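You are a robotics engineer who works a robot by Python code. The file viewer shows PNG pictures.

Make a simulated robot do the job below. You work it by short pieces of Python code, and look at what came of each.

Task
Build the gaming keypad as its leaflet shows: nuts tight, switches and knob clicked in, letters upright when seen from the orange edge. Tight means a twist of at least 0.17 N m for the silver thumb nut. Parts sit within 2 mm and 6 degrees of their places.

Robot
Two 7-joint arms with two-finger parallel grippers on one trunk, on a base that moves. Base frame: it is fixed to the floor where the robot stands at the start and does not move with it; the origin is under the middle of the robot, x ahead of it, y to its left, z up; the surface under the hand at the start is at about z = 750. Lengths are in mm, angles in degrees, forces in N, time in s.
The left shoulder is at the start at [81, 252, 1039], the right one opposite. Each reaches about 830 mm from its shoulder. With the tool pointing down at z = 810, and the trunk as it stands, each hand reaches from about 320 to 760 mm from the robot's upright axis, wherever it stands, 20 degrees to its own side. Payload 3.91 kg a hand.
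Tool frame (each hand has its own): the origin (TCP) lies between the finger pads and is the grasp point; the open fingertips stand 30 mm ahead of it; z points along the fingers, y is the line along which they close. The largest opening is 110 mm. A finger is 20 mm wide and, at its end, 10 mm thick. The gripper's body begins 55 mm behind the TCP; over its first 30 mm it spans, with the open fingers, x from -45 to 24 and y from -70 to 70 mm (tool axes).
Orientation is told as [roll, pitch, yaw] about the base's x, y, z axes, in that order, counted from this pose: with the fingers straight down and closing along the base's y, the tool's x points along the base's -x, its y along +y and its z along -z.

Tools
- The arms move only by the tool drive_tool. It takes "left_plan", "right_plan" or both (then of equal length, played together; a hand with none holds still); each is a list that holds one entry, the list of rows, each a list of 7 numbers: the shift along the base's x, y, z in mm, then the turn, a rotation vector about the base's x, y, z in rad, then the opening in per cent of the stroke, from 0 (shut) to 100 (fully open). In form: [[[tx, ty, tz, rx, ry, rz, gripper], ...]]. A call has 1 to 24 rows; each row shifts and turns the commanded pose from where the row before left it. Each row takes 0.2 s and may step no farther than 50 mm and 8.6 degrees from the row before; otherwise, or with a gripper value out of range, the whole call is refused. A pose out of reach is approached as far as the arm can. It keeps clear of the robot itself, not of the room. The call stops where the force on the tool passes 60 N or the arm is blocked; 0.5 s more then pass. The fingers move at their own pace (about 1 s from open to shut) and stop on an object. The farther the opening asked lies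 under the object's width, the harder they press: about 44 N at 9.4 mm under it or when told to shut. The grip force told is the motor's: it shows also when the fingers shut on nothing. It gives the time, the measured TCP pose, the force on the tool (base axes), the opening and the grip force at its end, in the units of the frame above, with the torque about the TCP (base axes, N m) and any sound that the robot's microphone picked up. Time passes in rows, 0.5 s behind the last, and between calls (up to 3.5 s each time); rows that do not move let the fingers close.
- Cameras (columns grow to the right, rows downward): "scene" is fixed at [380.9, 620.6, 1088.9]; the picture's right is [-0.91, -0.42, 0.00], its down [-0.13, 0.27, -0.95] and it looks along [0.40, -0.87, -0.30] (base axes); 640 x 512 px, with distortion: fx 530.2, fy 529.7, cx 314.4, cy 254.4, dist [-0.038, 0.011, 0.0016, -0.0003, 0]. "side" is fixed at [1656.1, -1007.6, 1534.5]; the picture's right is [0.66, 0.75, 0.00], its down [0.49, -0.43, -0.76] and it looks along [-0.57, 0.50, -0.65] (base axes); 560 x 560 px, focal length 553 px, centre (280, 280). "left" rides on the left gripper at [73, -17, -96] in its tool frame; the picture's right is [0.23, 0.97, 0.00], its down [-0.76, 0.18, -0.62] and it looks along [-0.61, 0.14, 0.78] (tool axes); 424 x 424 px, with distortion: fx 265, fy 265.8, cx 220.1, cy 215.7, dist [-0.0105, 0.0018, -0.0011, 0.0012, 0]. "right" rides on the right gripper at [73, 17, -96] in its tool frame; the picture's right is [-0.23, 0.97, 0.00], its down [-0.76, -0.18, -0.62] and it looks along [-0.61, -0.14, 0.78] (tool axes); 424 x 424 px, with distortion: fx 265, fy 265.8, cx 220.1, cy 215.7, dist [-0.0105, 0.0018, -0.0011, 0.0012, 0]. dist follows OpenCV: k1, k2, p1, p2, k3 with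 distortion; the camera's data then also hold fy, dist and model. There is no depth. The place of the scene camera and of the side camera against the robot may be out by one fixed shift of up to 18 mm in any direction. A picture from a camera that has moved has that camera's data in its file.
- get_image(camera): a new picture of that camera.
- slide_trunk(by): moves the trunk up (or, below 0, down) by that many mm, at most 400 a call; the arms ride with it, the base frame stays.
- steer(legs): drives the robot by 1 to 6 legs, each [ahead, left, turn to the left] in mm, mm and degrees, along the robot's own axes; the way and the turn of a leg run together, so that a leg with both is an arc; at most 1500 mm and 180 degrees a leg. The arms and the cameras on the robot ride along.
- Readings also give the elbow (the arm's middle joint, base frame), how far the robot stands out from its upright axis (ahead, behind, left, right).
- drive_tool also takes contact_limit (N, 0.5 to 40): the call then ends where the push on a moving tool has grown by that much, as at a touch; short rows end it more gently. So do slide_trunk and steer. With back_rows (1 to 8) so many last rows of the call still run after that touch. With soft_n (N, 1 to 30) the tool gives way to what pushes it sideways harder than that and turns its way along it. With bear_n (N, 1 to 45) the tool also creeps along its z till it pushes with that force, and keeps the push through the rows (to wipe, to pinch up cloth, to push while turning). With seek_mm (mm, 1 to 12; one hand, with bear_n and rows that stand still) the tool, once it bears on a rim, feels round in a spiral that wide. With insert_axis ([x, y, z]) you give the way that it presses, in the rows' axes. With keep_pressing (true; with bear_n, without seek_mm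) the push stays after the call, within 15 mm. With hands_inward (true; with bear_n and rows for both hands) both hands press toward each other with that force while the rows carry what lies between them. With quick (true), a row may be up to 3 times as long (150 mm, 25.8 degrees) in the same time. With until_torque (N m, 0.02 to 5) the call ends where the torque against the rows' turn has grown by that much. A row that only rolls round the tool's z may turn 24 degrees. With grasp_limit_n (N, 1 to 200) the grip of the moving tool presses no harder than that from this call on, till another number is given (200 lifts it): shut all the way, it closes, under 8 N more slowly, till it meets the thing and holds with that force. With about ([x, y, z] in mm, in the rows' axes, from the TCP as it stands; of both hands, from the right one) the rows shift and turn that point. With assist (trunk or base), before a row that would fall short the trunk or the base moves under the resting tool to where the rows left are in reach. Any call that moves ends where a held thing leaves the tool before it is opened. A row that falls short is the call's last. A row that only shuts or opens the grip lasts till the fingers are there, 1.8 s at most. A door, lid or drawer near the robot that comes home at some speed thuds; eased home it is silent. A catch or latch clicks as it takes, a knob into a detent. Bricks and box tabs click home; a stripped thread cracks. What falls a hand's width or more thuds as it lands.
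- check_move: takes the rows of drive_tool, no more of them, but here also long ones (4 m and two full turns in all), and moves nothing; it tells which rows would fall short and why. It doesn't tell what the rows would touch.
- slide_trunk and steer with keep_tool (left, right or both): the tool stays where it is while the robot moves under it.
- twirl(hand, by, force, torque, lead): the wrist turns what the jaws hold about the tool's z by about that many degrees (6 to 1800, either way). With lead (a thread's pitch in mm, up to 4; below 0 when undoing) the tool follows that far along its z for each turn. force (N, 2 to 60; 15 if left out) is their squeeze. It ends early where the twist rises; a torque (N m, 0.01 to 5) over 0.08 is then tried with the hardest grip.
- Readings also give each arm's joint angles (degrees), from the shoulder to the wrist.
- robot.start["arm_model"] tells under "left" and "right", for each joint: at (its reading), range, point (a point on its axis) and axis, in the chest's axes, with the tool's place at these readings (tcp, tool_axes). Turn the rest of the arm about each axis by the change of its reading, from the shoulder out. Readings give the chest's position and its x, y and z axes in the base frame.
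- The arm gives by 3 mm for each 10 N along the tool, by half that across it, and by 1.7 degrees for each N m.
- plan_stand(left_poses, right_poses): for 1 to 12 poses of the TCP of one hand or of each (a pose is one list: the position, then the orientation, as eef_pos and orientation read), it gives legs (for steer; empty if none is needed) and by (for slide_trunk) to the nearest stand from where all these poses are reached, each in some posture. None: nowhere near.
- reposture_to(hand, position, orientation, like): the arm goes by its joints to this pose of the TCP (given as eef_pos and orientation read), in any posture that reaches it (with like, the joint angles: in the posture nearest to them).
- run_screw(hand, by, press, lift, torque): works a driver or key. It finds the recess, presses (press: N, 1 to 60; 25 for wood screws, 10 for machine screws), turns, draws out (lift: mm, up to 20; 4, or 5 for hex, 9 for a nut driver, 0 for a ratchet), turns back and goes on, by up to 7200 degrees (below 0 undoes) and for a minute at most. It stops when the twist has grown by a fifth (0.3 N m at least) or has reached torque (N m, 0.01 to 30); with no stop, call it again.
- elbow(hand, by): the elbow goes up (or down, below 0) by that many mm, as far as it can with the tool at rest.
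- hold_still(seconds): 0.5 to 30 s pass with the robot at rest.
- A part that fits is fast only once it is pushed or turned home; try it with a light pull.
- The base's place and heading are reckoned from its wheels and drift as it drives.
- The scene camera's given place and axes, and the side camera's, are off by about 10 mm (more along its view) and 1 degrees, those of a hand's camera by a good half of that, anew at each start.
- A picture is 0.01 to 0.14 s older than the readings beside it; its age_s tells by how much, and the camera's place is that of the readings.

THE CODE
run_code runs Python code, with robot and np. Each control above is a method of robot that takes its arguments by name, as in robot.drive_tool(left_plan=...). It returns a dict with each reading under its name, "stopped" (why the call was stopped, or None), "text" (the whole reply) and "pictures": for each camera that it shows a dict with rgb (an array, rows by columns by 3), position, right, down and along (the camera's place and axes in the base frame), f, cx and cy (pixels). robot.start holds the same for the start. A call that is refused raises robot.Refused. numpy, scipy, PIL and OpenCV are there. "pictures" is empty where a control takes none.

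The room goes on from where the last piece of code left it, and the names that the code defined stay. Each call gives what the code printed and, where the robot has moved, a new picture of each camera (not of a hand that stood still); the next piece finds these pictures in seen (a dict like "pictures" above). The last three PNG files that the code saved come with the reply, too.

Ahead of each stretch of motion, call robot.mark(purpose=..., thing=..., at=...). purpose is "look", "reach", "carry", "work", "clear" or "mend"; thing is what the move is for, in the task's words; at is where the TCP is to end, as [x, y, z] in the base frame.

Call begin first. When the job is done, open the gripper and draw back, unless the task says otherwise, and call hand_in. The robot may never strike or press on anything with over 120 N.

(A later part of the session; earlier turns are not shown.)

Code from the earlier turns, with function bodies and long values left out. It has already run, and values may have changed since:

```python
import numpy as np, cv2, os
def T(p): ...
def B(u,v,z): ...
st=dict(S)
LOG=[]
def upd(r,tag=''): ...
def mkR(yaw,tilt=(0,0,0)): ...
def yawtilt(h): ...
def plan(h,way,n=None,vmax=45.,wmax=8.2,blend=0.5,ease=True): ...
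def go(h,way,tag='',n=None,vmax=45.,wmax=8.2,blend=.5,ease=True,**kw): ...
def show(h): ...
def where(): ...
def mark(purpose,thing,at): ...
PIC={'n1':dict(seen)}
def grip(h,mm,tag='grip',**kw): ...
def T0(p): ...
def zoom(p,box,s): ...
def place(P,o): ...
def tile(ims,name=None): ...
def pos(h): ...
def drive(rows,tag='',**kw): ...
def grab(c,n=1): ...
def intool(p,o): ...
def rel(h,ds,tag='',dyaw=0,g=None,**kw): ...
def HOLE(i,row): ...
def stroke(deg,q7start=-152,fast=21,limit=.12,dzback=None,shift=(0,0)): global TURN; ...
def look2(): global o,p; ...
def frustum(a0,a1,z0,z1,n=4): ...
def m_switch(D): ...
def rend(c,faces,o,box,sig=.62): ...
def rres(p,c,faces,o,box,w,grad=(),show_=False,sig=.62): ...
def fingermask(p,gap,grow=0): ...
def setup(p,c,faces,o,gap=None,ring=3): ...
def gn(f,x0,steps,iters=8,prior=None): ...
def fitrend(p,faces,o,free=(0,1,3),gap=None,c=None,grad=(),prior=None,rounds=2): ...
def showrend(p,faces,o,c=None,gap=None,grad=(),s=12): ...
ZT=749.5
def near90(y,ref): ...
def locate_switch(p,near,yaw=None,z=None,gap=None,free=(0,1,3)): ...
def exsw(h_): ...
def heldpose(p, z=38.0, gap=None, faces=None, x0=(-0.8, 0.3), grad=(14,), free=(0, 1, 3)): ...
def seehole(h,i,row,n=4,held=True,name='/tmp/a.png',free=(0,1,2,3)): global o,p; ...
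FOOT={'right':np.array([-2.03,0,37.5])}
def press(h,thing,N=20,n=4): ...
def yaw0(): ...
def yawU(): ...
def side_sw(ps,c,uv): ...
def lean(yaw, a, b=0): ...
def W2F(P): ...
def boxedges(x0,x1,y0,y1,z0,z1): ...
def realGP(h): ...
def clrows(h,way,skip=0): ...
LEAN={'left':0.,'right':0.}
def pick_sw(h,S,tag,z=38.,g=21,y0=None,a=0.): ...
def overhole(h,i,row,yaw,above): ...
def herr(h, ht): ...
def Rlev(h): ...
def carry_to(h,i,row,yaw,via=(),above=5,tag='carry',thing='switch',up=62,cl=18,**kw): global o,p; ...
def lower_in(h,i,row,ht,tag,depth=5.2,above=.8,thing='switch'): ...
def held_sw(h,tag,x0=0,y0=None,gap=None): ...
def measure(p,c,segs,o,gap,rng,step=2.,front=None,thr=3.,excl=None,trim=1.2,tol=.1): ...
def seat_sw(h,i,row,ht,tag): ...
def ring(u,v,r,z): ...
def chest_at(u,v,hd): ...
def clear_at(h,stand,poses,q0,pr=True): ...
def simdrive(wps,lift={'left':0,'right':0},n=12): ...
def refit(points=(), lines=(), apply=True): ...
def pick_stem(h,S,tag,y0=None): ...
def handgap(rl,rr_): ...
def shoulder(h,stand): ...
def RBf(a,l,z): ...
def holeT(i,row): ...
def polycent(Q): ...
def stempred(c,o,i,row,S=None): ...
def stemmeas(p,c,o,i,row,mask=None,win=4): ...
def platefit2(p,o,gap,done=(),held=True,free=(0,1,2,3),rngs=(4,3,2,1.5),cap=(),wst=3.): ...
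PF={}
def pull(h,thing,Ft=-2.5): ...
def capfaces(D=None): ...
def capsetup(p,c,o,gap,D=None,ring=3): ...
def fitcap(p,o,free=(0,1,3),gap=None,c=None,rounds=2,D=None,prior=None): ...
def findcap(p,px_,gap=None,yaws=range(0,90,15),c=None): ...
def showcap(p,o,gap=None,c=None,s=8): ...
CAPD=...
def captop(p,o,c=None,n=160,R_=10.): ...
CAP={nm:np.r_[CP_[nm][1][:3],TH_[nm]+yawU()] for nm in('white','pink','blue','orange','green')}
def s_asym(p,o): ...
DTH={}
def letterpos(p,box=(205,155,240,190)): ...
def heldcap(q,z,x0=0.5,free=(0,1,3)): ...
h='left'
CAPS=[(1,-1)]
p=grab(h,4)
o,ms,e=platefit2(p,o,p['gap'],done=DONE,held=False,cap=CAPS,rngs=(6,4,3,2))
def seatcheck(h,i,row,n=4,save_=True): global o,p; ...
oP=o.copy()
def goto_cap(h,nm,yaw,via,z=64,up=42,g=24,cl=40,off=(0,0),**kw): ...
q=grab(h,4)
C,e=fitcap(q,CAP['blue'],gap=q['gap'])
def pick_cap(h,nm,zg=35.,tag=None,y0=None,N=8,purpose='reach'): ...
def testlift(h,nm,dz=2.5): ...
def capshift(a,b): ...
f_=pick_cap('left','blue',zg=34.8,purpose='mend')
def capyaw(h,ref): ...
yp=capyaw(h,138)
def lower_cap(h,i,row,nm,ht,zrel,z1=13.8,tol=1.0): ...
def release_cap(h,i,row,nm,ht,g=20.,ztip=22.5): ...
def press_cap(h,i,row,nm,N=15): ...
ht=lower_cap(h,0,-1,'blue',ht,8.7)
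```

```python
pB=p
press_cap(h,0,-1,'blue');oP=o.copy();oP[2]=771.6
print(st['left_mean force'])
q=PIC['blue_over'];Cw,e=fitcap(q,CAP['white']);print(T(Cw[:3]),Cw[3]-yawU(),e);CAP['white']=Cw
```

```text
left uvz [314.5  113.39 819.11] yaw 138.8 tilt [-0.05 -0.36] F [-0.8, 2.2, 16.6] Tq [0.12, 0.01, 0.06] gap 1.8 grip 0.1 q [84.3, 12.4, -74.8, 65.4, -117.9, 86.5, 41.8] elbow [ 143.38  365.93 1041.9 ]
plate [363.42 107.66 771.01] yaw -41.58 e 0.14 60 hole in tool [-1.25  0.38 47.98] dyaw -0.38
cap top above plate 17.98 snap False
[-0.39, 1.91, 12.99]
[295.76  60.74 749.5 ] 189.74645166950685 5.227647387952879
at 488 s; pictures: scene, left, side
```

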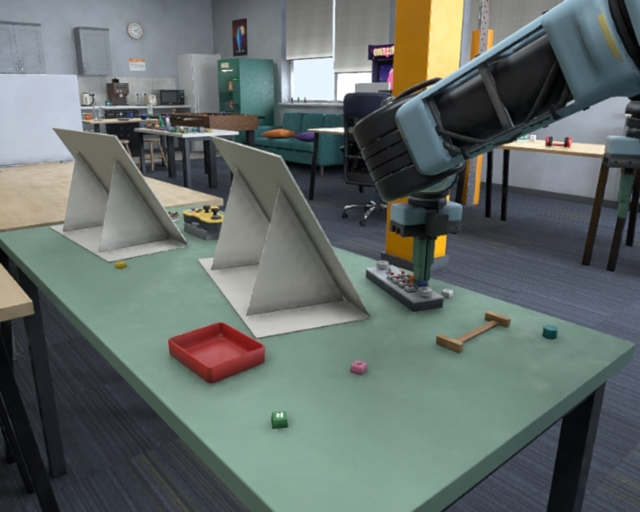

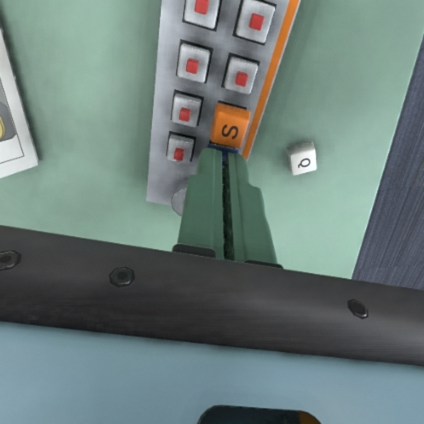

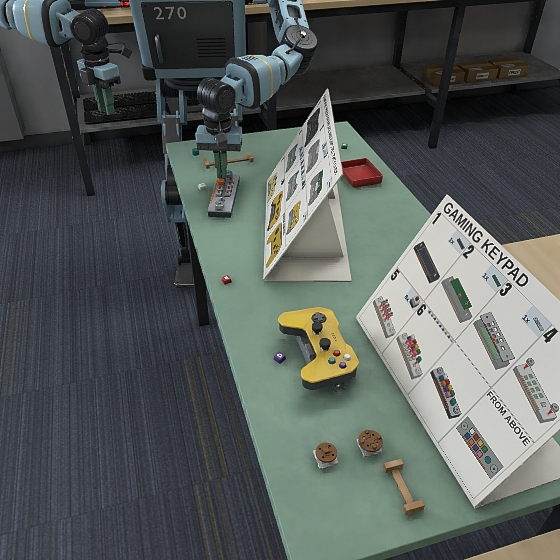

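```python
def go(h,way,tag='',n=None,vmax=45.,wmax=8.2,blend=.5,ease=True,unpress=False,**kw):
    rows=plan(h,way,n,vmax,wmax,blend,ease)
    if unpress:
        dz=max(st[h+'_force'][2],0)/2.1;rows[0][2]+=dz*.7;rows[1][2]+=dz*.3
        rows=[list(map(float,r_)) for r_ in rows]
    return drive({h:rows},tag,**kw)
goto_cap('left','white',99.7+yawU(),[],up=16,z=62,unpress=True)
```

```text
left clearance {'upper': (158, 1), 'elbow': (149, 1), 'fore': (117, 0), 'wrist': (153, 0), 'body': (115, 0), 'fing': (118, 0)} of 10 ik err 0.0 q [87.0, 5.0, -82.0, 59.0, -113.0, 83.0, -16.0] elbow [ 141.  323. 1053.]
every row is in reach
left uvz [294.77  59.47 811.15] yaw 77.7 tilt [0.3  0.45] F [0.0, 0.3, 0.9] Tq [-0.06, -0.02, 0.0] gap 23.7 grip 0.0 q [87.7, 5.1, -82.4, 59.3, -112.7, 82.7, -15.5] elbow [ 141.05  321.25 1054.9 ]
[295.64  60.13 749.5 ] table theta 190.0 e 3.3 [ 0.43 -1.28 62.43]
at 491 s; pictures: scene, left, side, a.png
```

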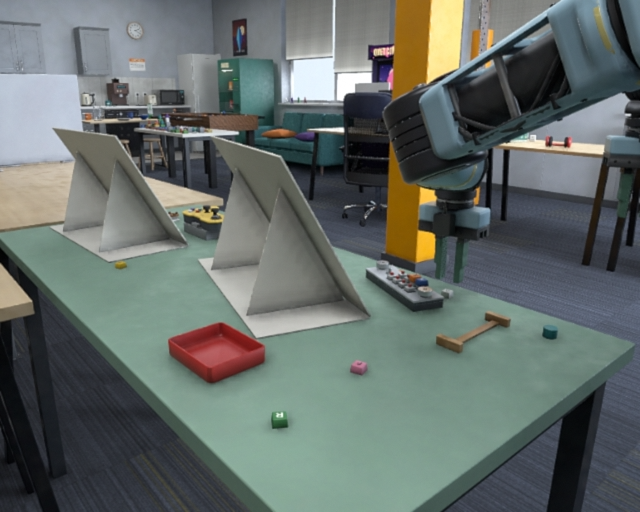

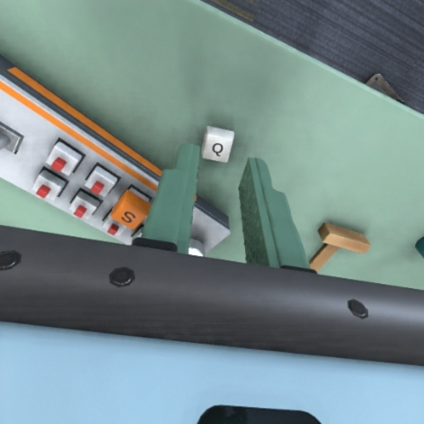

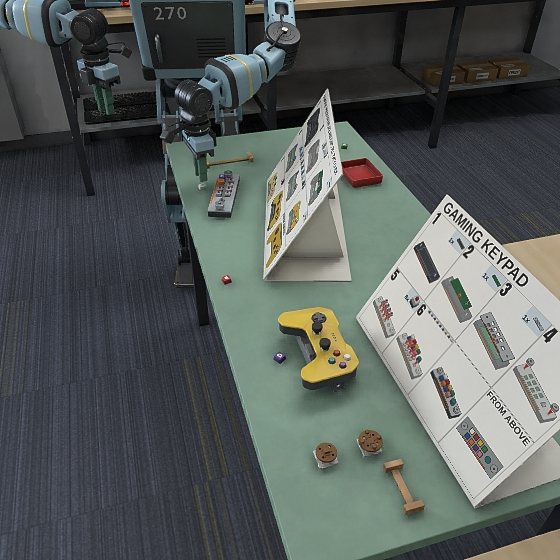

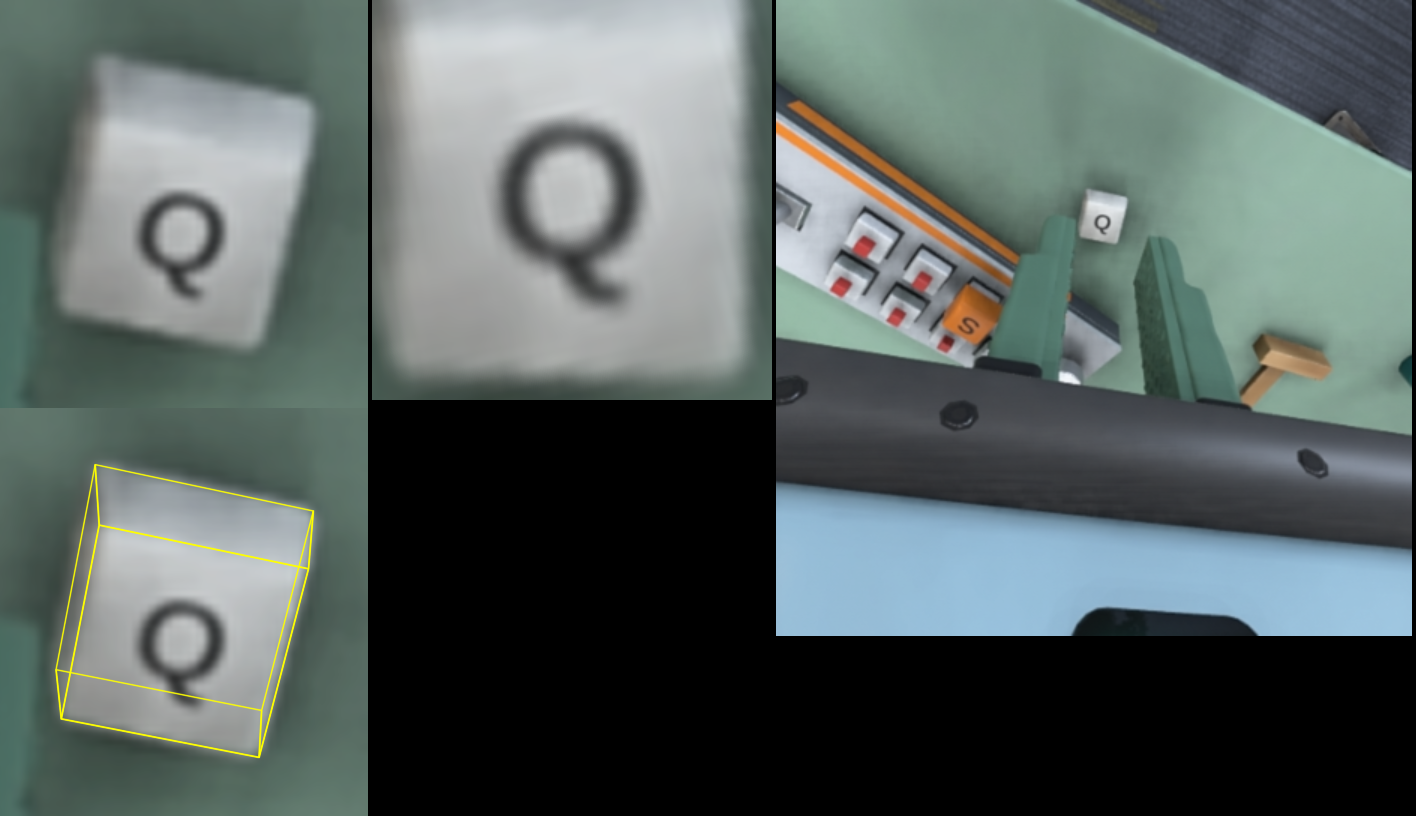

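```python
import inspect
q=grab('left',3)
from PIL import Image
Image.fromarray(cv2.resize(q['rgb'].astype(np.uint8),None,fx=2,fy=2,interpolation=cv2.INTER_CUBIC)).save('/tmp/a.png')
s_=robot.get_image(camera='side');s_=s_['pictures']['side'] if 'pictures' in s_ else s_
Image.fromarray(cv2.resize(s_['rgb'],None,fx=2,fy=2,interpolation=cv2.INTER_CUBIC)).save('/tmp/b.png')
s2=robot.get_image(camera='scene');s2=s2['pictures']['scene'] if 'pictures' in s2 else s2
Image.fromarray(cv2.resize(s2['rgb'],None,fx=2,fy=2,interpolation=cv2.INTER_CUBIC)).save('/tmp/c.png')
where()
```

```text
robot uv [-254.98  139.02] heading -32.7 chest [100.6, -16.0, 1193.0] out [622.0, 280.0, 324.0, 571.0]
at 491 s; pictures: a.png, b.png, c.png
```

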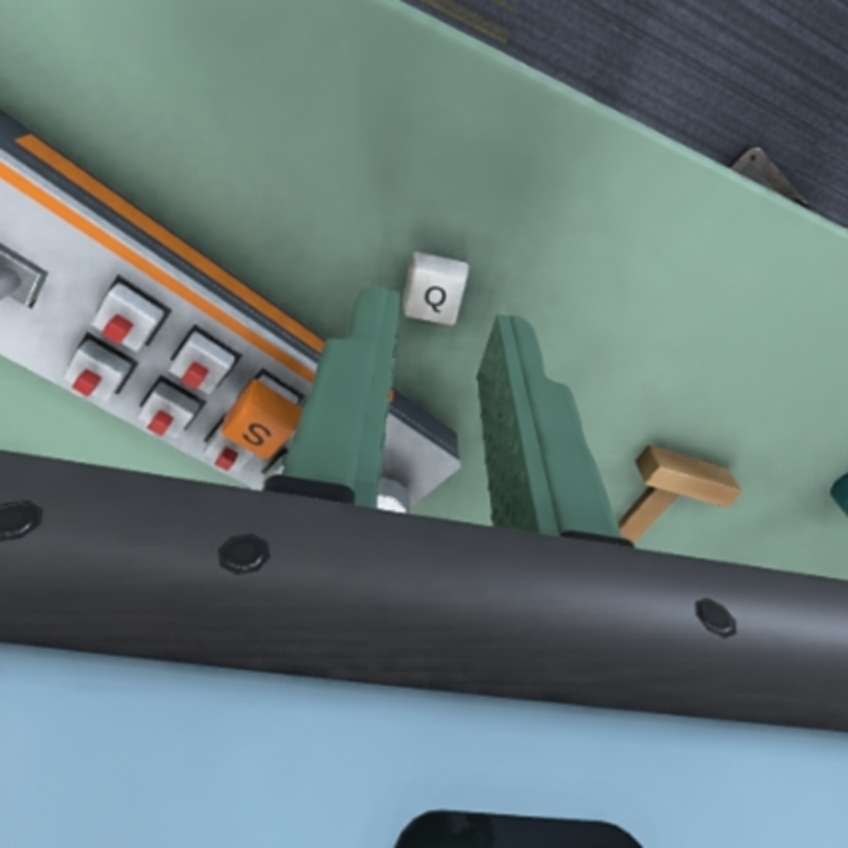

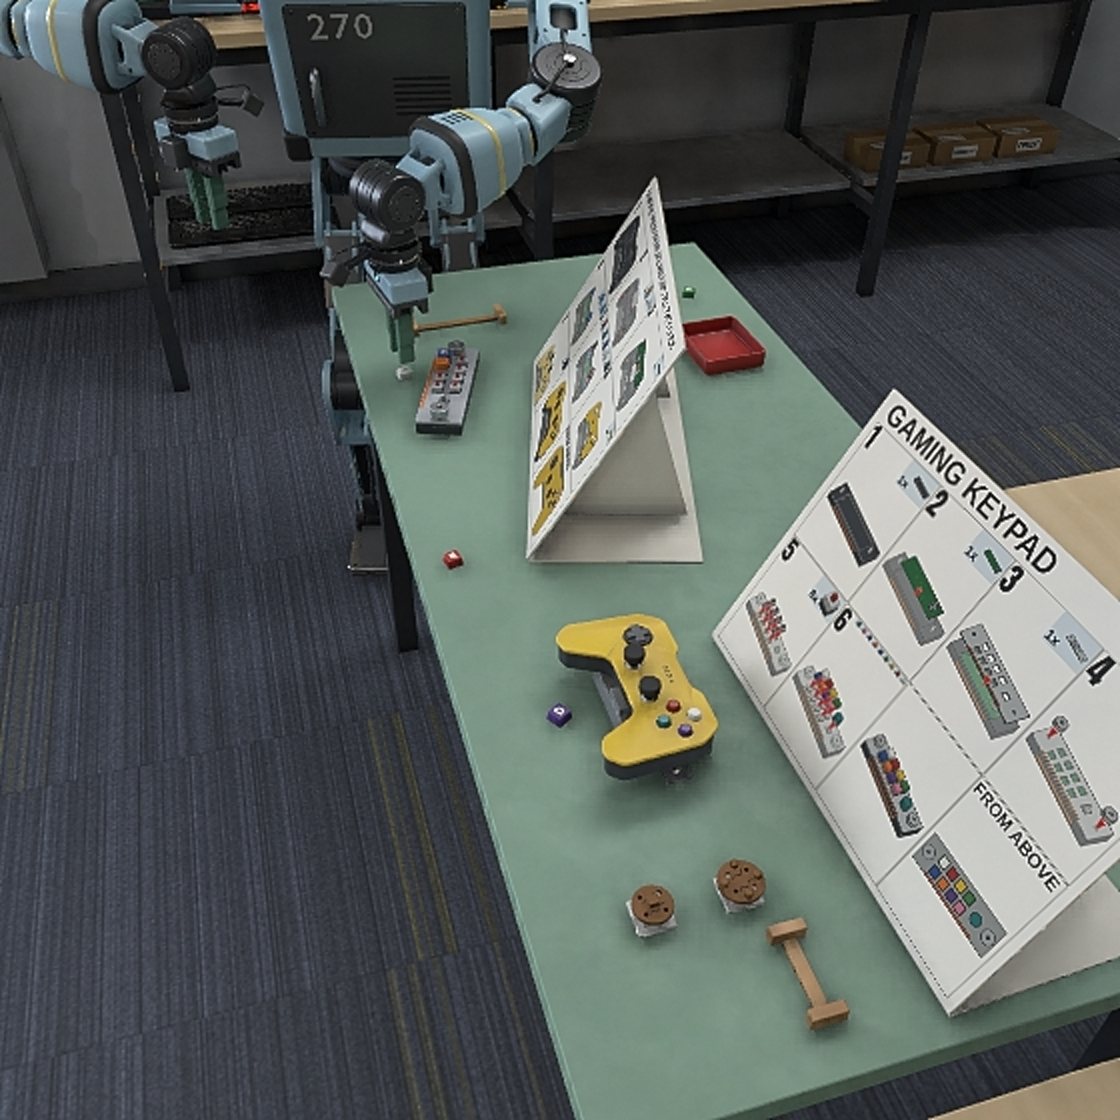

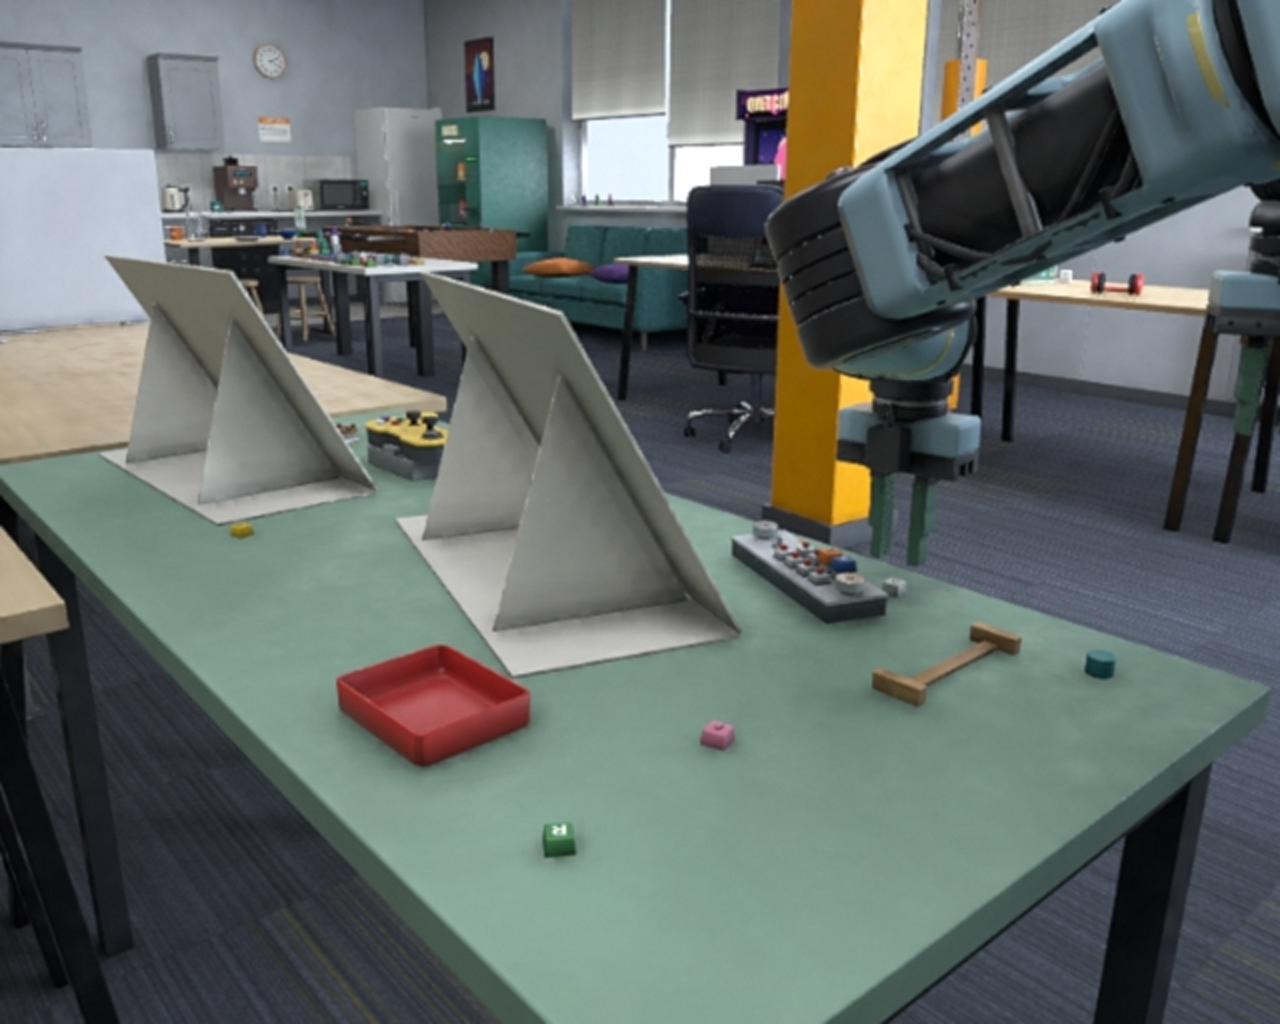

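```python
h='left';GP=realGP(h)
f=pick_cap(h,'white',zg=35.3)
print(f,DTH)
if f is not None: testlift(h,'white')
```

```text
in tool [ 0.81 -0.52 35.24] free z [ 0.29 -0.36 36.33] dyaw -0.8 F [-0.1, 0.7, -0.1]
left uvz [295.47  60.4  784.81] yaw 78.4 tilt [ 0.04 -0.31] F [0.0, 0.2, 0.1] Tq [0.0, -0.01, 0.0] gap 16.5 grip 7.3 q [85.7, 4.0, -83.6, 56.2, -114.3, 79.5, -16.0] elbow [ 137.63  317.41 1043.  ]
held [ 1.2   1.23 35.24 -0.22]
[ 0.81  0.45 35.24] {'left': np.float64(90.0)}
left uvz [295.39  60.49 787.58] yaw 78.4 tilt [ 0.04 -0.31] F [0.6, -0.4, 2.4] Tq [-0.01, 0.05, -0.03] gap 15.3 grip 8.4 q [86.0, 4.2, -83.5, 56.7, -114.2, 79.8, -15.8] elbow [ 139.14  318.76 1045.7 ]
shift in picture [ 0.   -2.6   0.98]
at 494 s; pictures: scene, left, side, a.png
```

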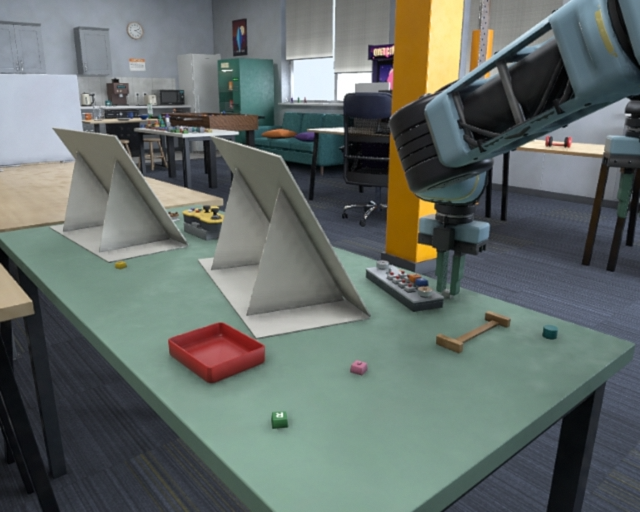

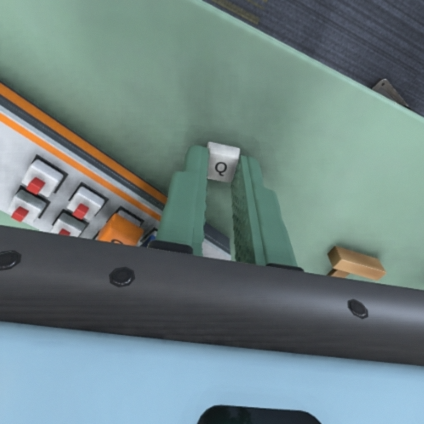

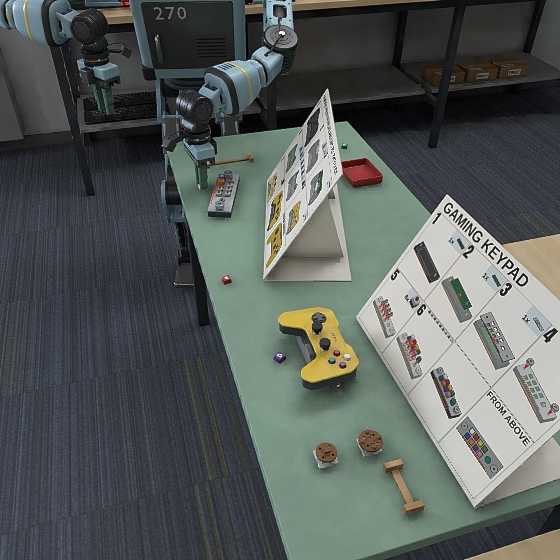

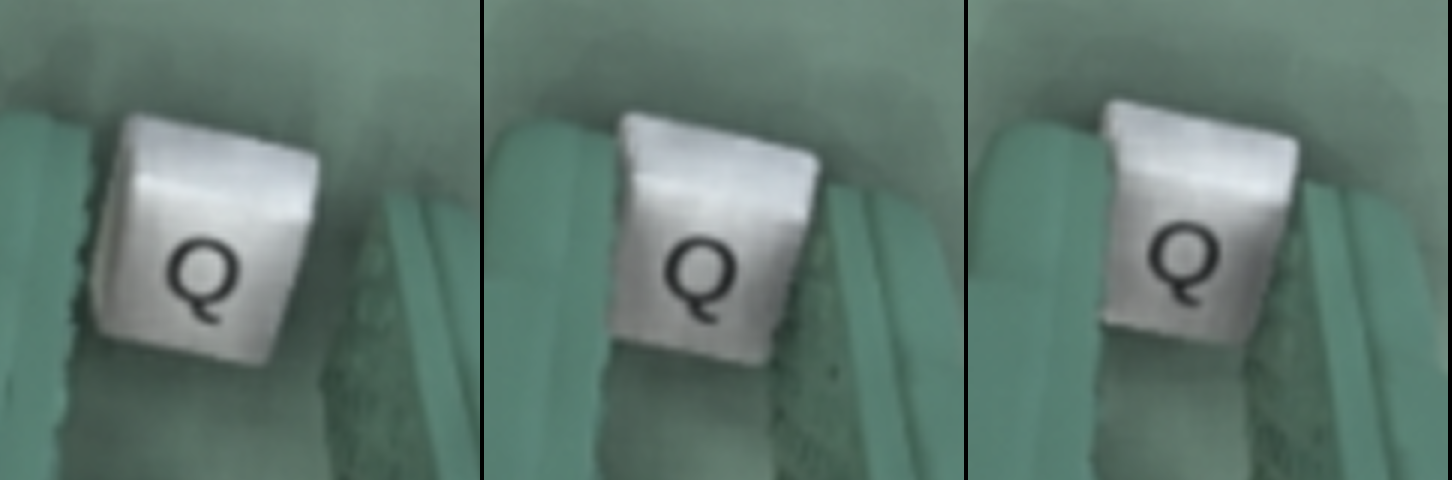

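```python
mark('mend','white keycap',pos(h)+[0,0,-4.3])
grip(h,21)
q=grab(h,4);C,e=fitcap(q,CAP['white'],gap=q['gap']);it=intool(q,C);print(T(C[:3]),it.round(2),e,C[3]-yawU());CAP['white']=C
yaw=yawtilt(h)[0];G=np.r_[C[:2],ZT+33.6]-mkR(yaw)@[0.3,.45,0]
d=G-pos(h);print(d.round(2))
rel(h,[d*.6,d*.4],'white_down2');show(h)
q=grab(h,4);PIC['white_open']=q;C,e=fitcap(q,C,gap=q['gap']);it=intool(q,C);print(it.round(2))
assert abs(it[1]-.45)<1.8 and it[2]<34.4 and st[h+'_force'][2]<2
grip(h,0);show(h)
q=grab(h,4);PIC['white_held']=q;FOOT[h]=np.array([it[0],.45,it[2]]);print('held',heldcap(q,FOOT[h][2],it[0])[0].round(2))
testlift(h,'white')
```

```text
[295.2   60.02 749.5 ] [ 0.89  0.4  38.  ] 5.055999844186989 190.0877689102801
[ 0.08 -0.58 -4.4 ]
left uvz [295.57  60.51 783.07] yaw 78.4 tilt [ 0.04 -0.31] F [-0.7, -0.3, 0.3] Tq [-0.02, 0.0, 0.01] gap 20.3 grip 0.1 q [85.7, 3.8, -83.7, 55.6, -114.2, 79.2, -16.3] elbow [ 134.79  317.24 1042.3 ]
[ 0.71  2.06 33.56]
left uvz [295.74  60.54 783.09] yaw 78.4 tilt [ 0.04 -0.31] F [-0.2, 0.6, 1.0] Tq [-0.01, -0.02, 0.0] gap 16.6 grip 10.6 q [85.7, 3.7, -83.7, 55.8, -114.2, 79.3, -16.2] elbow [ 134.79  317.24 1042.3 ]
held [ 0.5   2.19 33.56  0.64]
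left uvz [295.74  60.69 785.72] yaw 78.4 tilt [ 0.06 -0.22] F [-0.2, 0.5, -0.5] Tq [0.02, -0.03, -0.02] gap 15.9 grip 7.4 q [85.8, 3.9, -83.6, 56.1, -114.2, 79.5, -16.0] elbow [ 137.41  319.58 1044.  ]
shift in picture [ 0.2  -1.4   0.99]
at 497 s; pictures: scene, side, a.png
```

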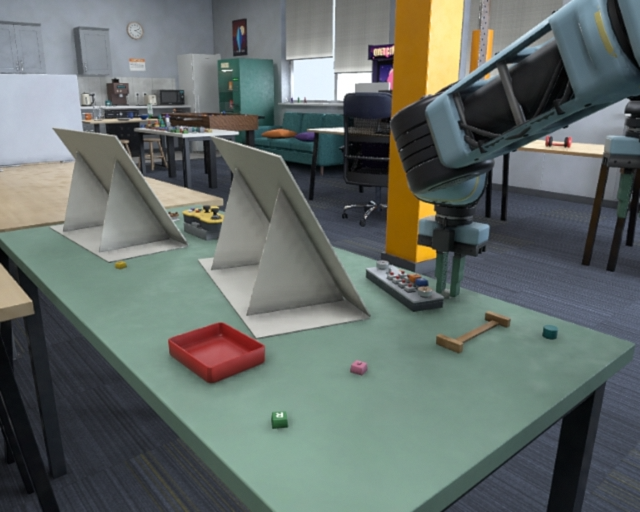

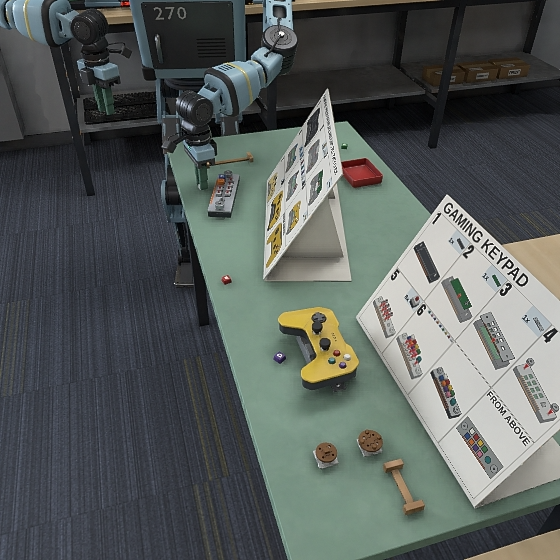

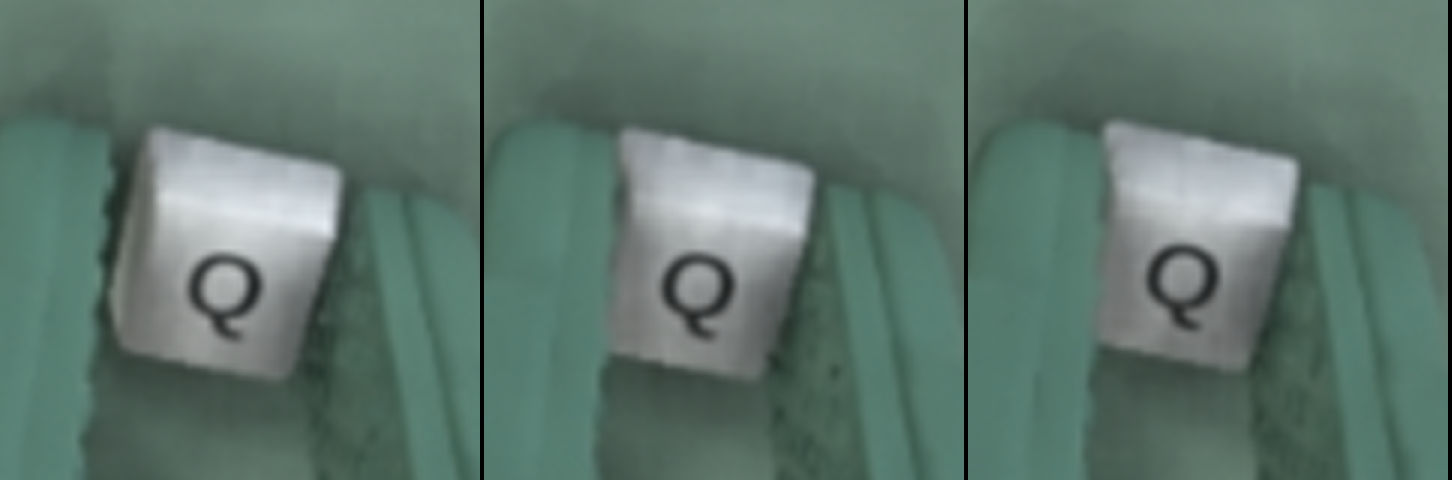

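```python
q1=grab(h,4);print(capshift(PIC['white_held'],q1).round(2))
r=upd(robot.hold_still(seconds=1.5),'hold');show(h)
q2=grab(h,4);print(capshift(PIC['white_held'],q2).round(2))
tile([zoom(x,(185,125,265,205),6) for x in(PIC['white_held'],q1,q2)],'/tmp/a.png')
print(LOG[-1] if isinstance(LOG,list) else type(LOG))
```

```text
[ 0.   -1.4   0.99]
left uvz [295.74  60.66 785.69] yaw 78.4 tilt [ 0.06 -0.22] F [-0.6, -0.4, 0.9] Tq [0.0, 0.05, -0.01] gap 16.0 grip 6.7 q [85.9, 3.9, -83.6, 56.2, -114.1, 79.6, -16.0] elbow [ 137.41  319.58 1044.  ]
[ 0.   -2.4   0.99]
('hold', {'stopped': None, 'text': 'time_s: 498.3\nleft_eef_pos: [553.8, -279.5, 786.0]\nleft_orientation: [-0.2, -0.1, 78.4]\nleft_force: [-0.6, -0.4, 0.9]\nleft_mean force: [-0.45, 0.06, 1.58]\nleft_ft_torque: [0.0, 0.05, -0.01]\nleft_finger_gap: 16.0\nleft_grip_force: 6.7\nleft_joint angles: [85.9, 3.9, -83.6, 56.2, -114.1, 79.6, -16.0]\nleft_elbow: [504.2, 20.1, 1044.0]\nright_eef_pos: [282.4, -401.2, 932.3]\nright_orientation: [0.2, -0.1, -77.1]\nright_force: [0.3, 0.6, -0.1]\nright_mean force: [-0.12, -0.08, 0.01]\nright_ft_torque: [-0.06, 0.02, 0.01]\nright_finger_gap: 23.7\nright_grip_force: 0.1\nright_joint angles: [103.0, 54.7, -92.2, 125.2, -99.5, 85.2, -64.5]\nright_elbow: [22.5, -567.5, 1148.8]\ntrunk travel left (down, up): [-444.0, 70.0]\nrobot x, y, heading: [72.8, -1.4, -32.7]\nstands out: [621.0, 280.0, 317.0, 571.0]\nchest position: [100.5, -15.9, 1193.0]\nchest axes: [[0.7835, -0.5018, -0.3665], [0.5393, 0.8421, 0.0], [0.3086, -0.1977, 0.9304]]\nstops so far: 4, the hardest at 91 N', 'time_s': 498.3, 'left_eef_pos': [553.8, -279.5, 786.0], 'left_orientation': [-0.2, -0.1, 78.4], 'left_force': [-0.6, -0.4, 0.9], 'left_mean force': [-0.45, 0.06, 1.58], 'left_ft_torque': [0.0, 0.05, -0.01], 'left_finger_gap':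 16.0, 'left_grip_force': 6.7, 'left_joint angles': [85.9, 3.9, -83.6, 56.2, -114.1, 79.6, -16.0], 'left_elbow': [504.2, 20.1, 1044.0], 'right_eef_pos': [282.4, -401.2, 932.3], 'right_orientation': [0.2, -0.1, -77.1], 'right_force': [0.3, 0.6, -0.1], 'right_mean force': [-0.12, -0.08, 0.01], 'right_ft_torque': [-0.06, 0.02, 0.01], 'right_finger_gap': 23.7, 'right_grip_force': 0.1, 'right_joint angles': [103.0, 54.7, -92.2, 125.2, -99.5, 85.2, -64.5], 'right_elbow': [22.5, -567.5, 1148.8], 'trunk travel left (down, up)': [-444.0, 70.0], 'robot x, y, heading': [72.8, -1.4, -32.7], 'stands out': [621.0, 280.0, 317.0, 571.0], 'chest position': [100.5, -15.9, 1193.0], 'chest axes': [[0.7835, -0.5018, -0.3665], [0.5393, 0.8421, 0.0], [0.3086, -0.1977, 0.9304]], 'stops so far': '4, the hardest at 91 N', 'pictures': {}})
at 498 s; pictures: scene, side, a.png
```

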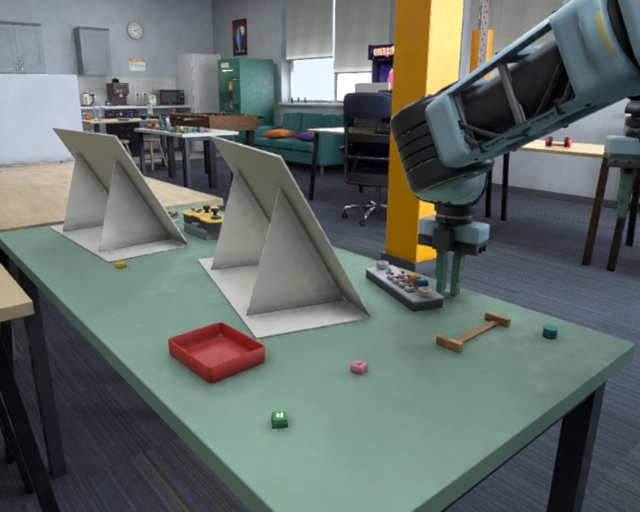

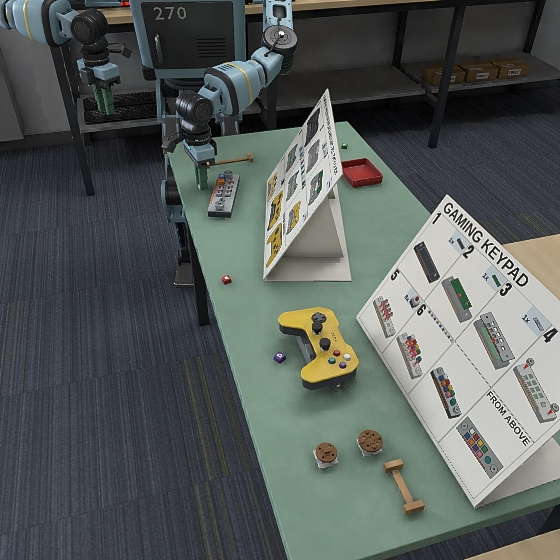

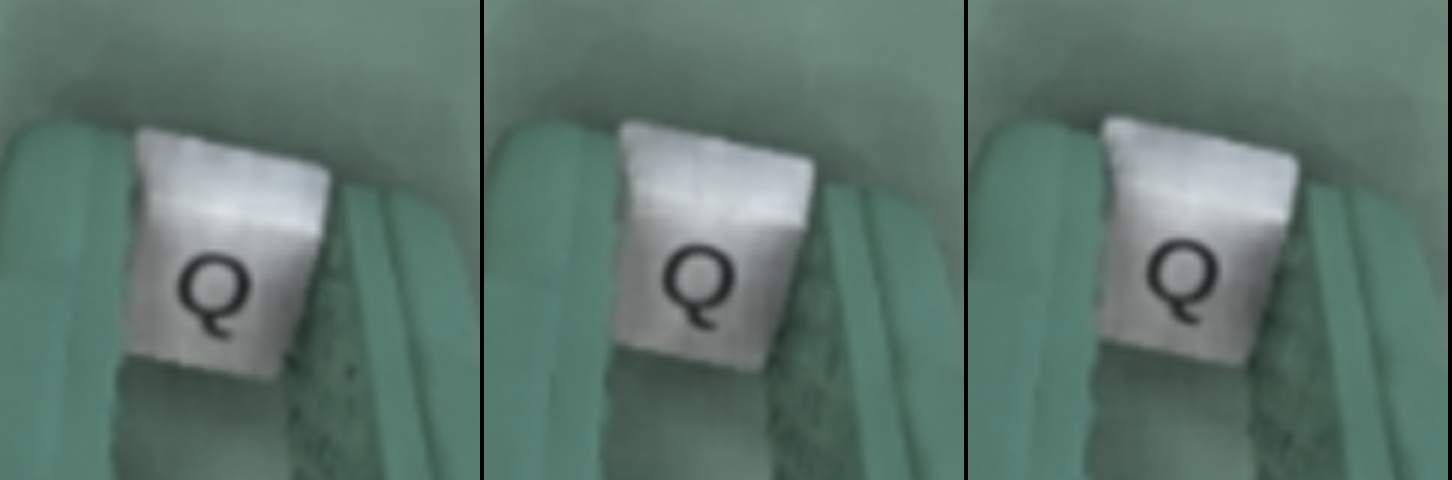

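```python
i0=[i for i,(t,r) in enumerate(LOG) if t.startswith('orange')][0]
for t,r in LOG[i0:]:
    print('%-14s t %.1f z %.2f gap %.1f grip %.1f F %s ori %s mean %s %s'%(t,r['time_s'],r['left_eef_pos'][2]-ZT-30,r['left_finger_gap'],r['left_grip_force'],r['left_force'],r['left_orientation'],r.get('left_mean force'),r['stopped']))
print([k for k in PIC if k[:4] in('oran','blue','whit')])
print(CAPD)
```

```text
orange_pre     t 442.1 z 34.60 gap 24.1 grip 0.1 F [-0.5, -0.2, -0.7] ori [-0.1, -0.4, 54.4] mean None None
orange_down    t 443.2 z 5.60 gap 24.1 grip 0.1 F [-0.4, 0.7, -0.3] ori [0.2, 0.1, 53.4] mean None None
grip           t 443.8 z 8.40 gap 14.8 grip 44.1 F [-1.3, 0.9, 7.2] ori [0.2, 0.0, 53.4] mean [-0.37, 0.34, 3.1] None
               t 444.8 z 8.40 gap 14.7 grip 44.3 F [-0.8, 0.4, 6.8] ori [0.2, 0.0, 53.4] mean [-1.04, 0.8, 7.21] None
orange_ease    t 446.1 z 10.60 gap 0.1 grip 30.5 F [-0.3, 0.4, 0.1] ori [0.1, 0.1, 53.4] mean None stopped in row 4 (left hand): the force on the tool passed its limit at 91 N (the readings are from after the stop); the commanded pose is now the measured one
reopen         t 446.8 z 15.60 gap 24.0 grip 0.0 F [0.8, 0.0, -0.5] ori [0.1, 0.1, 53.4] mean None None
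orange_down2   t 447.6 z 2.50 gap 24.0 grip 0.2 F [-0.6, 0.2, 0.3] ori [0.1, 0.1, 53.9] mean None None
grip           t 448.6 z 3.90 gap 16.7 grip 8.4 F [0.2, 0.2, 1.4] ori [-0.1, 0.1, 53.7] mean [0.21, -0.14, 0.8] None
wait           t 449.3 z 3.90 gap 16.7 grip 7.6 F [1.1, 0.7, 1.2] ori [-0.1, 0.1, 53.7] mean [0.13, 0.36, 1.52] None
lift2          t 449.9 z 5.70 gap 16.7 grip 8.1 F [-0.1, -0.6, -1.0] ori [0.0, 0.1, 53.7] mean None None
               t 450.9 z 5.70 gap 16.7 grip 7.5 F [-1.2, -0.1, 0.8] ori [-0.1, 0.1, 53.7] mean [-0.08, 0.09, -0.16] None
orange_over    t 456.1 z 46.60 gap 16.7 grip 8.2 F [-0.6, -0.1, -0.3] ori [0.1, -0.1, -132.4] mean None None
orange_low     t 457.0 z 37.70 gap 16.7 grip 7.9 F [0.1, -0.6, -0.3] ori [0.1, -0.1, -132.4] mean None None
orange_in      t 459.0 z 32.30 gap 16.7 grip 8.0 F [1.4, 0.2, 0.2] ori [-0.3, 0.1, -131.9] mean None stopped in row 8 (left hand): the force on the tool changed by as much as was asked; the commanded pose now lies on the row's line, as far along as the tool got
press          t 459.9 z 29.50 gap 17.4 grip 10.3 F [-0.2, 0.9, 6.2] ori [-0.2, 0.1, -131.8] mean [-0.47, 0.66, 5.18] None
orange_pull    t 460.9 z 32.40 gap 17.0 grip 8.7 F [-0.5, 0.5, 2.2] ori [-0.2, 0.1, -131.9] mean [0.66, -0.08, 0.64] None
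orange_off     t 462.0 z 40.00 gap 18.6 grip 0.0 F [0.0, 0.2, -4.4] ori [-0.3, 0.0, -131.8] mean None None
keypad_down    t 464.1 z 34.20 gap 19.7 grip 0.2 F [-0.3, 0.9, 1.0] ori [-0.2, 0.1, -131.9] mean None stopped in row 6 (left hand): the force on the tool changed by as much as was asked; the commanded pose now lies on the row's line, as far along as the tool got
orange_off2    t 464.7 z 42.10 gap 19.7 grip 0.0 F [0.0, -0.4, 0.0] ori [-0.2, 0.1, -131.9] mean None None
grip           t 466.2 z 42.00 gap 1.9 grip 0.1 F [-0.1, -0.3, 0.1] ori [-0.2, 0.1, -131.9] mean [0.08, 0.13, 0.1] None
orange_touch   t 467.5 z 39.90 gap 1.9 grip 0.0 F [-1.1, 0.3, 1.1] ori [-0.2, 0.1, -131.9] mean None stopped in row 4 (left hand): the force on the tool changed by as much as was asked; the commanded pose now lies on the row's line, as far along as the tool got
press          t 468.2 z 39.70 gap 1.9 grip 0.1 F [0.0, 2.2, 16.7] ori [0.1, 0.0, -132.0] mean [-0.68, 1.71, 11.29] None
blue_pre       t 473.3 z 25.70 gap 24.9 grip 0.1 F [0.1, 0.1, -0.5] ori [-0.3, 0.1, 78.3] mean None None
blue_down      t 474.3 z 7.90 gap 25.0 grip 0.0 F [-0.2, -0.2, 0.0] ori [0.1, -0.2, 77.8] mean None None
grip           t 475.5 z 7.70 gap 15.4 grip 9.9 F [0.0, -0.2, 2.5] ori [0.1, -0.1, 77.8] mean [0.07, -0.12, 0.69] None
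blue_lift      t 476.6 z 13.20 gap 0.0 grip 24.9 F [0.0, -0.8, -0.5] ori [0.1, -0.1, 77.8] mean None stopped in row 1 (left hand): the held thing left the tool; the commanded pose is now the measured one
reopen         t 477.2 z 13.30 gap 23.0 grip 0.0 F [0.6, -0.2, 0.0] ori [0.1, -0.1, 77.8] mean None None
blue_down      t 477.7 z 2.90 gap 23.0 grip 0.1 F [-0.2, 0.5, 0.6] ori [0.1, -0.1, 77.8] mean None None
grip           t 478.5 z 3.30 gap 16.4 grip 10.7 F [0.8, 0.9, 1.4] ori [0.1, -0.1, 77.3] mean [0.11, -0.06, 0.5] None
blue_lift      t 479.0 z 6.20 gap 16.3 grip 10.9 F [0.6, 0.7, -0.7] ori [0.1, -0.1, 77.3] mean None None
blue_over      t 481.9 z 45.30 gap 16.3 grip 10.3 F [0.4, -0.4, 0.0] ori [-0.2, 0.1, 139.1] mean None None
blue_low       t 482.5 z 40.60 gap 16.3 grip 10.6 F [0.7, -0.2, -0.5] ori [-0.1, 0.2, 139.0] mean None None
blue_in        t 483.7 z 37.50 gap 16.3 grip 11.0 F [-0.8, 0.4, 1.5] ori [-0.1, 0.1, 139.0] mean None None
grip           t 484.4 z 34.90 gap 19.5 grip 0.1 F [-0.6, -0.4, -0.5] ori [-0.2, 0.1, 139.0] mean [-0.23, 0.17, 1.2] None
blue_off       t 485.2 z 43.90 gap 19.5 grip 0.0 F [-0.2, -0.2, 1.1] ori [-0.1, 0.1, 139.0] mean None None
blue_shut      t 487.0 z 40.80 gap 1.8 grip 0.1 F [-0.4, -0.4, 0.9] ori [-0.1, 0.1, 139.0] mean None None
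press          t 488.0 z 39.60 gap 1.8 grip 0.1 F [-0.8, 2.2, 16.6] ori [-0.2, 0.3, 138.8] mean [-0.39, 1.91, 12.99] None
white_pre      t 490.6 z 31.60 gap 23.7 grip 0.0 F [0.0, 0.3, 0.9] ori [0.5, -0.2, 77.7] mean None None
white_down     t 491.9 z 5.50 gap 23.7 grip 0.1 F [-0.1, 0.7, -0.1] ori [-0.2, -0.1, 78.4] mean None None
grip           t 492.6 z 5.60 gap 16.5 grip 7.3 F [0.0, 0.2, 0.1] ori [-0.3, -0.1, 78.4] mean [0.11, 0.08, 0.29] None
white_lift     t 493.5 z 9.20 gap 15.3 grip 8.4 F [0.6, -0.4, 2.4] ori [-0.3, -0.1, 78.4] mean None None
grip           t 494.7 z 7.90 gap 20.3 grip 0.0 F [-0.3, -0.1, 0.5] ori [-0.2, -0.1, 78.4] mean [0.05, 0.11, 0.21] None
white_down2    t 495.6 z 3.40 gap 20.3 grip 0.1 F [-0.7, -0.3, 0.3] ori [-0.3, -0.1, 78.4] mean None None
grip           t 496.1 z 3.80 gap 16.6 grip 10.6 F [-0.2, 0.6, 1.0] ori [-0.3, -0.1, 78.4] mean [-0.31, 0.06, 0.25] None
white_lift     t 496.8 z 6.90 gap 15.9 grip 7.4 F [-0.2, 0.5, -0.5] ori [-0.2, -0.1, 78.4] mean None None
hold           t 498.3 z 6.50 gap 16.0 grip 6.7 F [-0.6, -0.4, 0.9] ori [-0.2, -0.1, 78.4] mean [-0.45, 0.06, 1.58] None
['orange_pre', 'orange_open', 'orange_held', 'orange_over', 'blue_pre', 'blue_open', 'blue_held', 'blue_up', 'blue_over', 'white_pre', 'white_open', 'white_held', 'white_up']
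{'a0': np.float64(8.534151635948275), 'a1': np.float64(7.830435781901678), 'h': np.float64(9.674649142835927)}
at 498 s; pictures: none, as the robot has not moved
```

```python
mark('mend','white keycap',pos(h)+[0,0,-4.4])
grip(h,20.5)
z=pos(h)[2]-ZT;dz=31.6-z
rel(h,[[0,0,dz*.6],[0,0,dz*.4]],'white_down3');show(h)
q=grab(h,4);PIC['white_open']=q;C,e=fitcap(q,CAP['white'],gap=q['gap']);it=intool(q,C);print(it.round(2));CAP['white']=C
assert st[h+'_force'][2]<2.5
grip(h,0);show(h)
q=grab(h,4);PIC['white_held']=q;FOOT[h]=np.array([it[0],.45,it[2]]);print('held',heldcap(q,FOOT[h][2],it[0])[0].round(2))
testlift(h,'white',dz=2.5)
```

```text
left uvz [295.71  60.78 781.25] yaw 78.4 tilt [ 0.04 -0.31] F [-0.8, -0.1, 0.8] Tq [0.0, -0.03, -0.01] gap 20.5 grip 0.0 q [85.5, 3.7, -83.8, 55.4, -114.3, 79.0, -16.4] elbow [ 137.04  312.43 1042.7 ]
[ 0.38  1.13 31.77]
left uvz [295.6   60.78 781.26] yaw 78.4 tilt [-0.04 -0.2 ] F [-0.4, 0.7, 2.7] Tq [0.01, 0.01, 0.02] gap 16.7 grip 10.0 q [85.6, 3.7, -83.7, 55.5, -114.2, 79.1, -16.4] elbow [ 140.38  315.92 1044.2 ]
held [ 0.61  1.53 31.77  1.03]
left uvz [295.65  60.77 783.92] yaw 78.4 tilt [ 0.06 -0.22] F [-1.3, 0.7, 2.7] Tq [0.04, 0.02, -0.02] gap 16.5 grip 8.2 q [85.7, 3.8, -83.7, 55.8, -114.2, 79.3, -16.2] elbow [ 135.48  315.25 1044.4 ]
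shift in picture [ 1.2  -0.2   0.98]
at 501 s; pictures: scene, side, a.png
```

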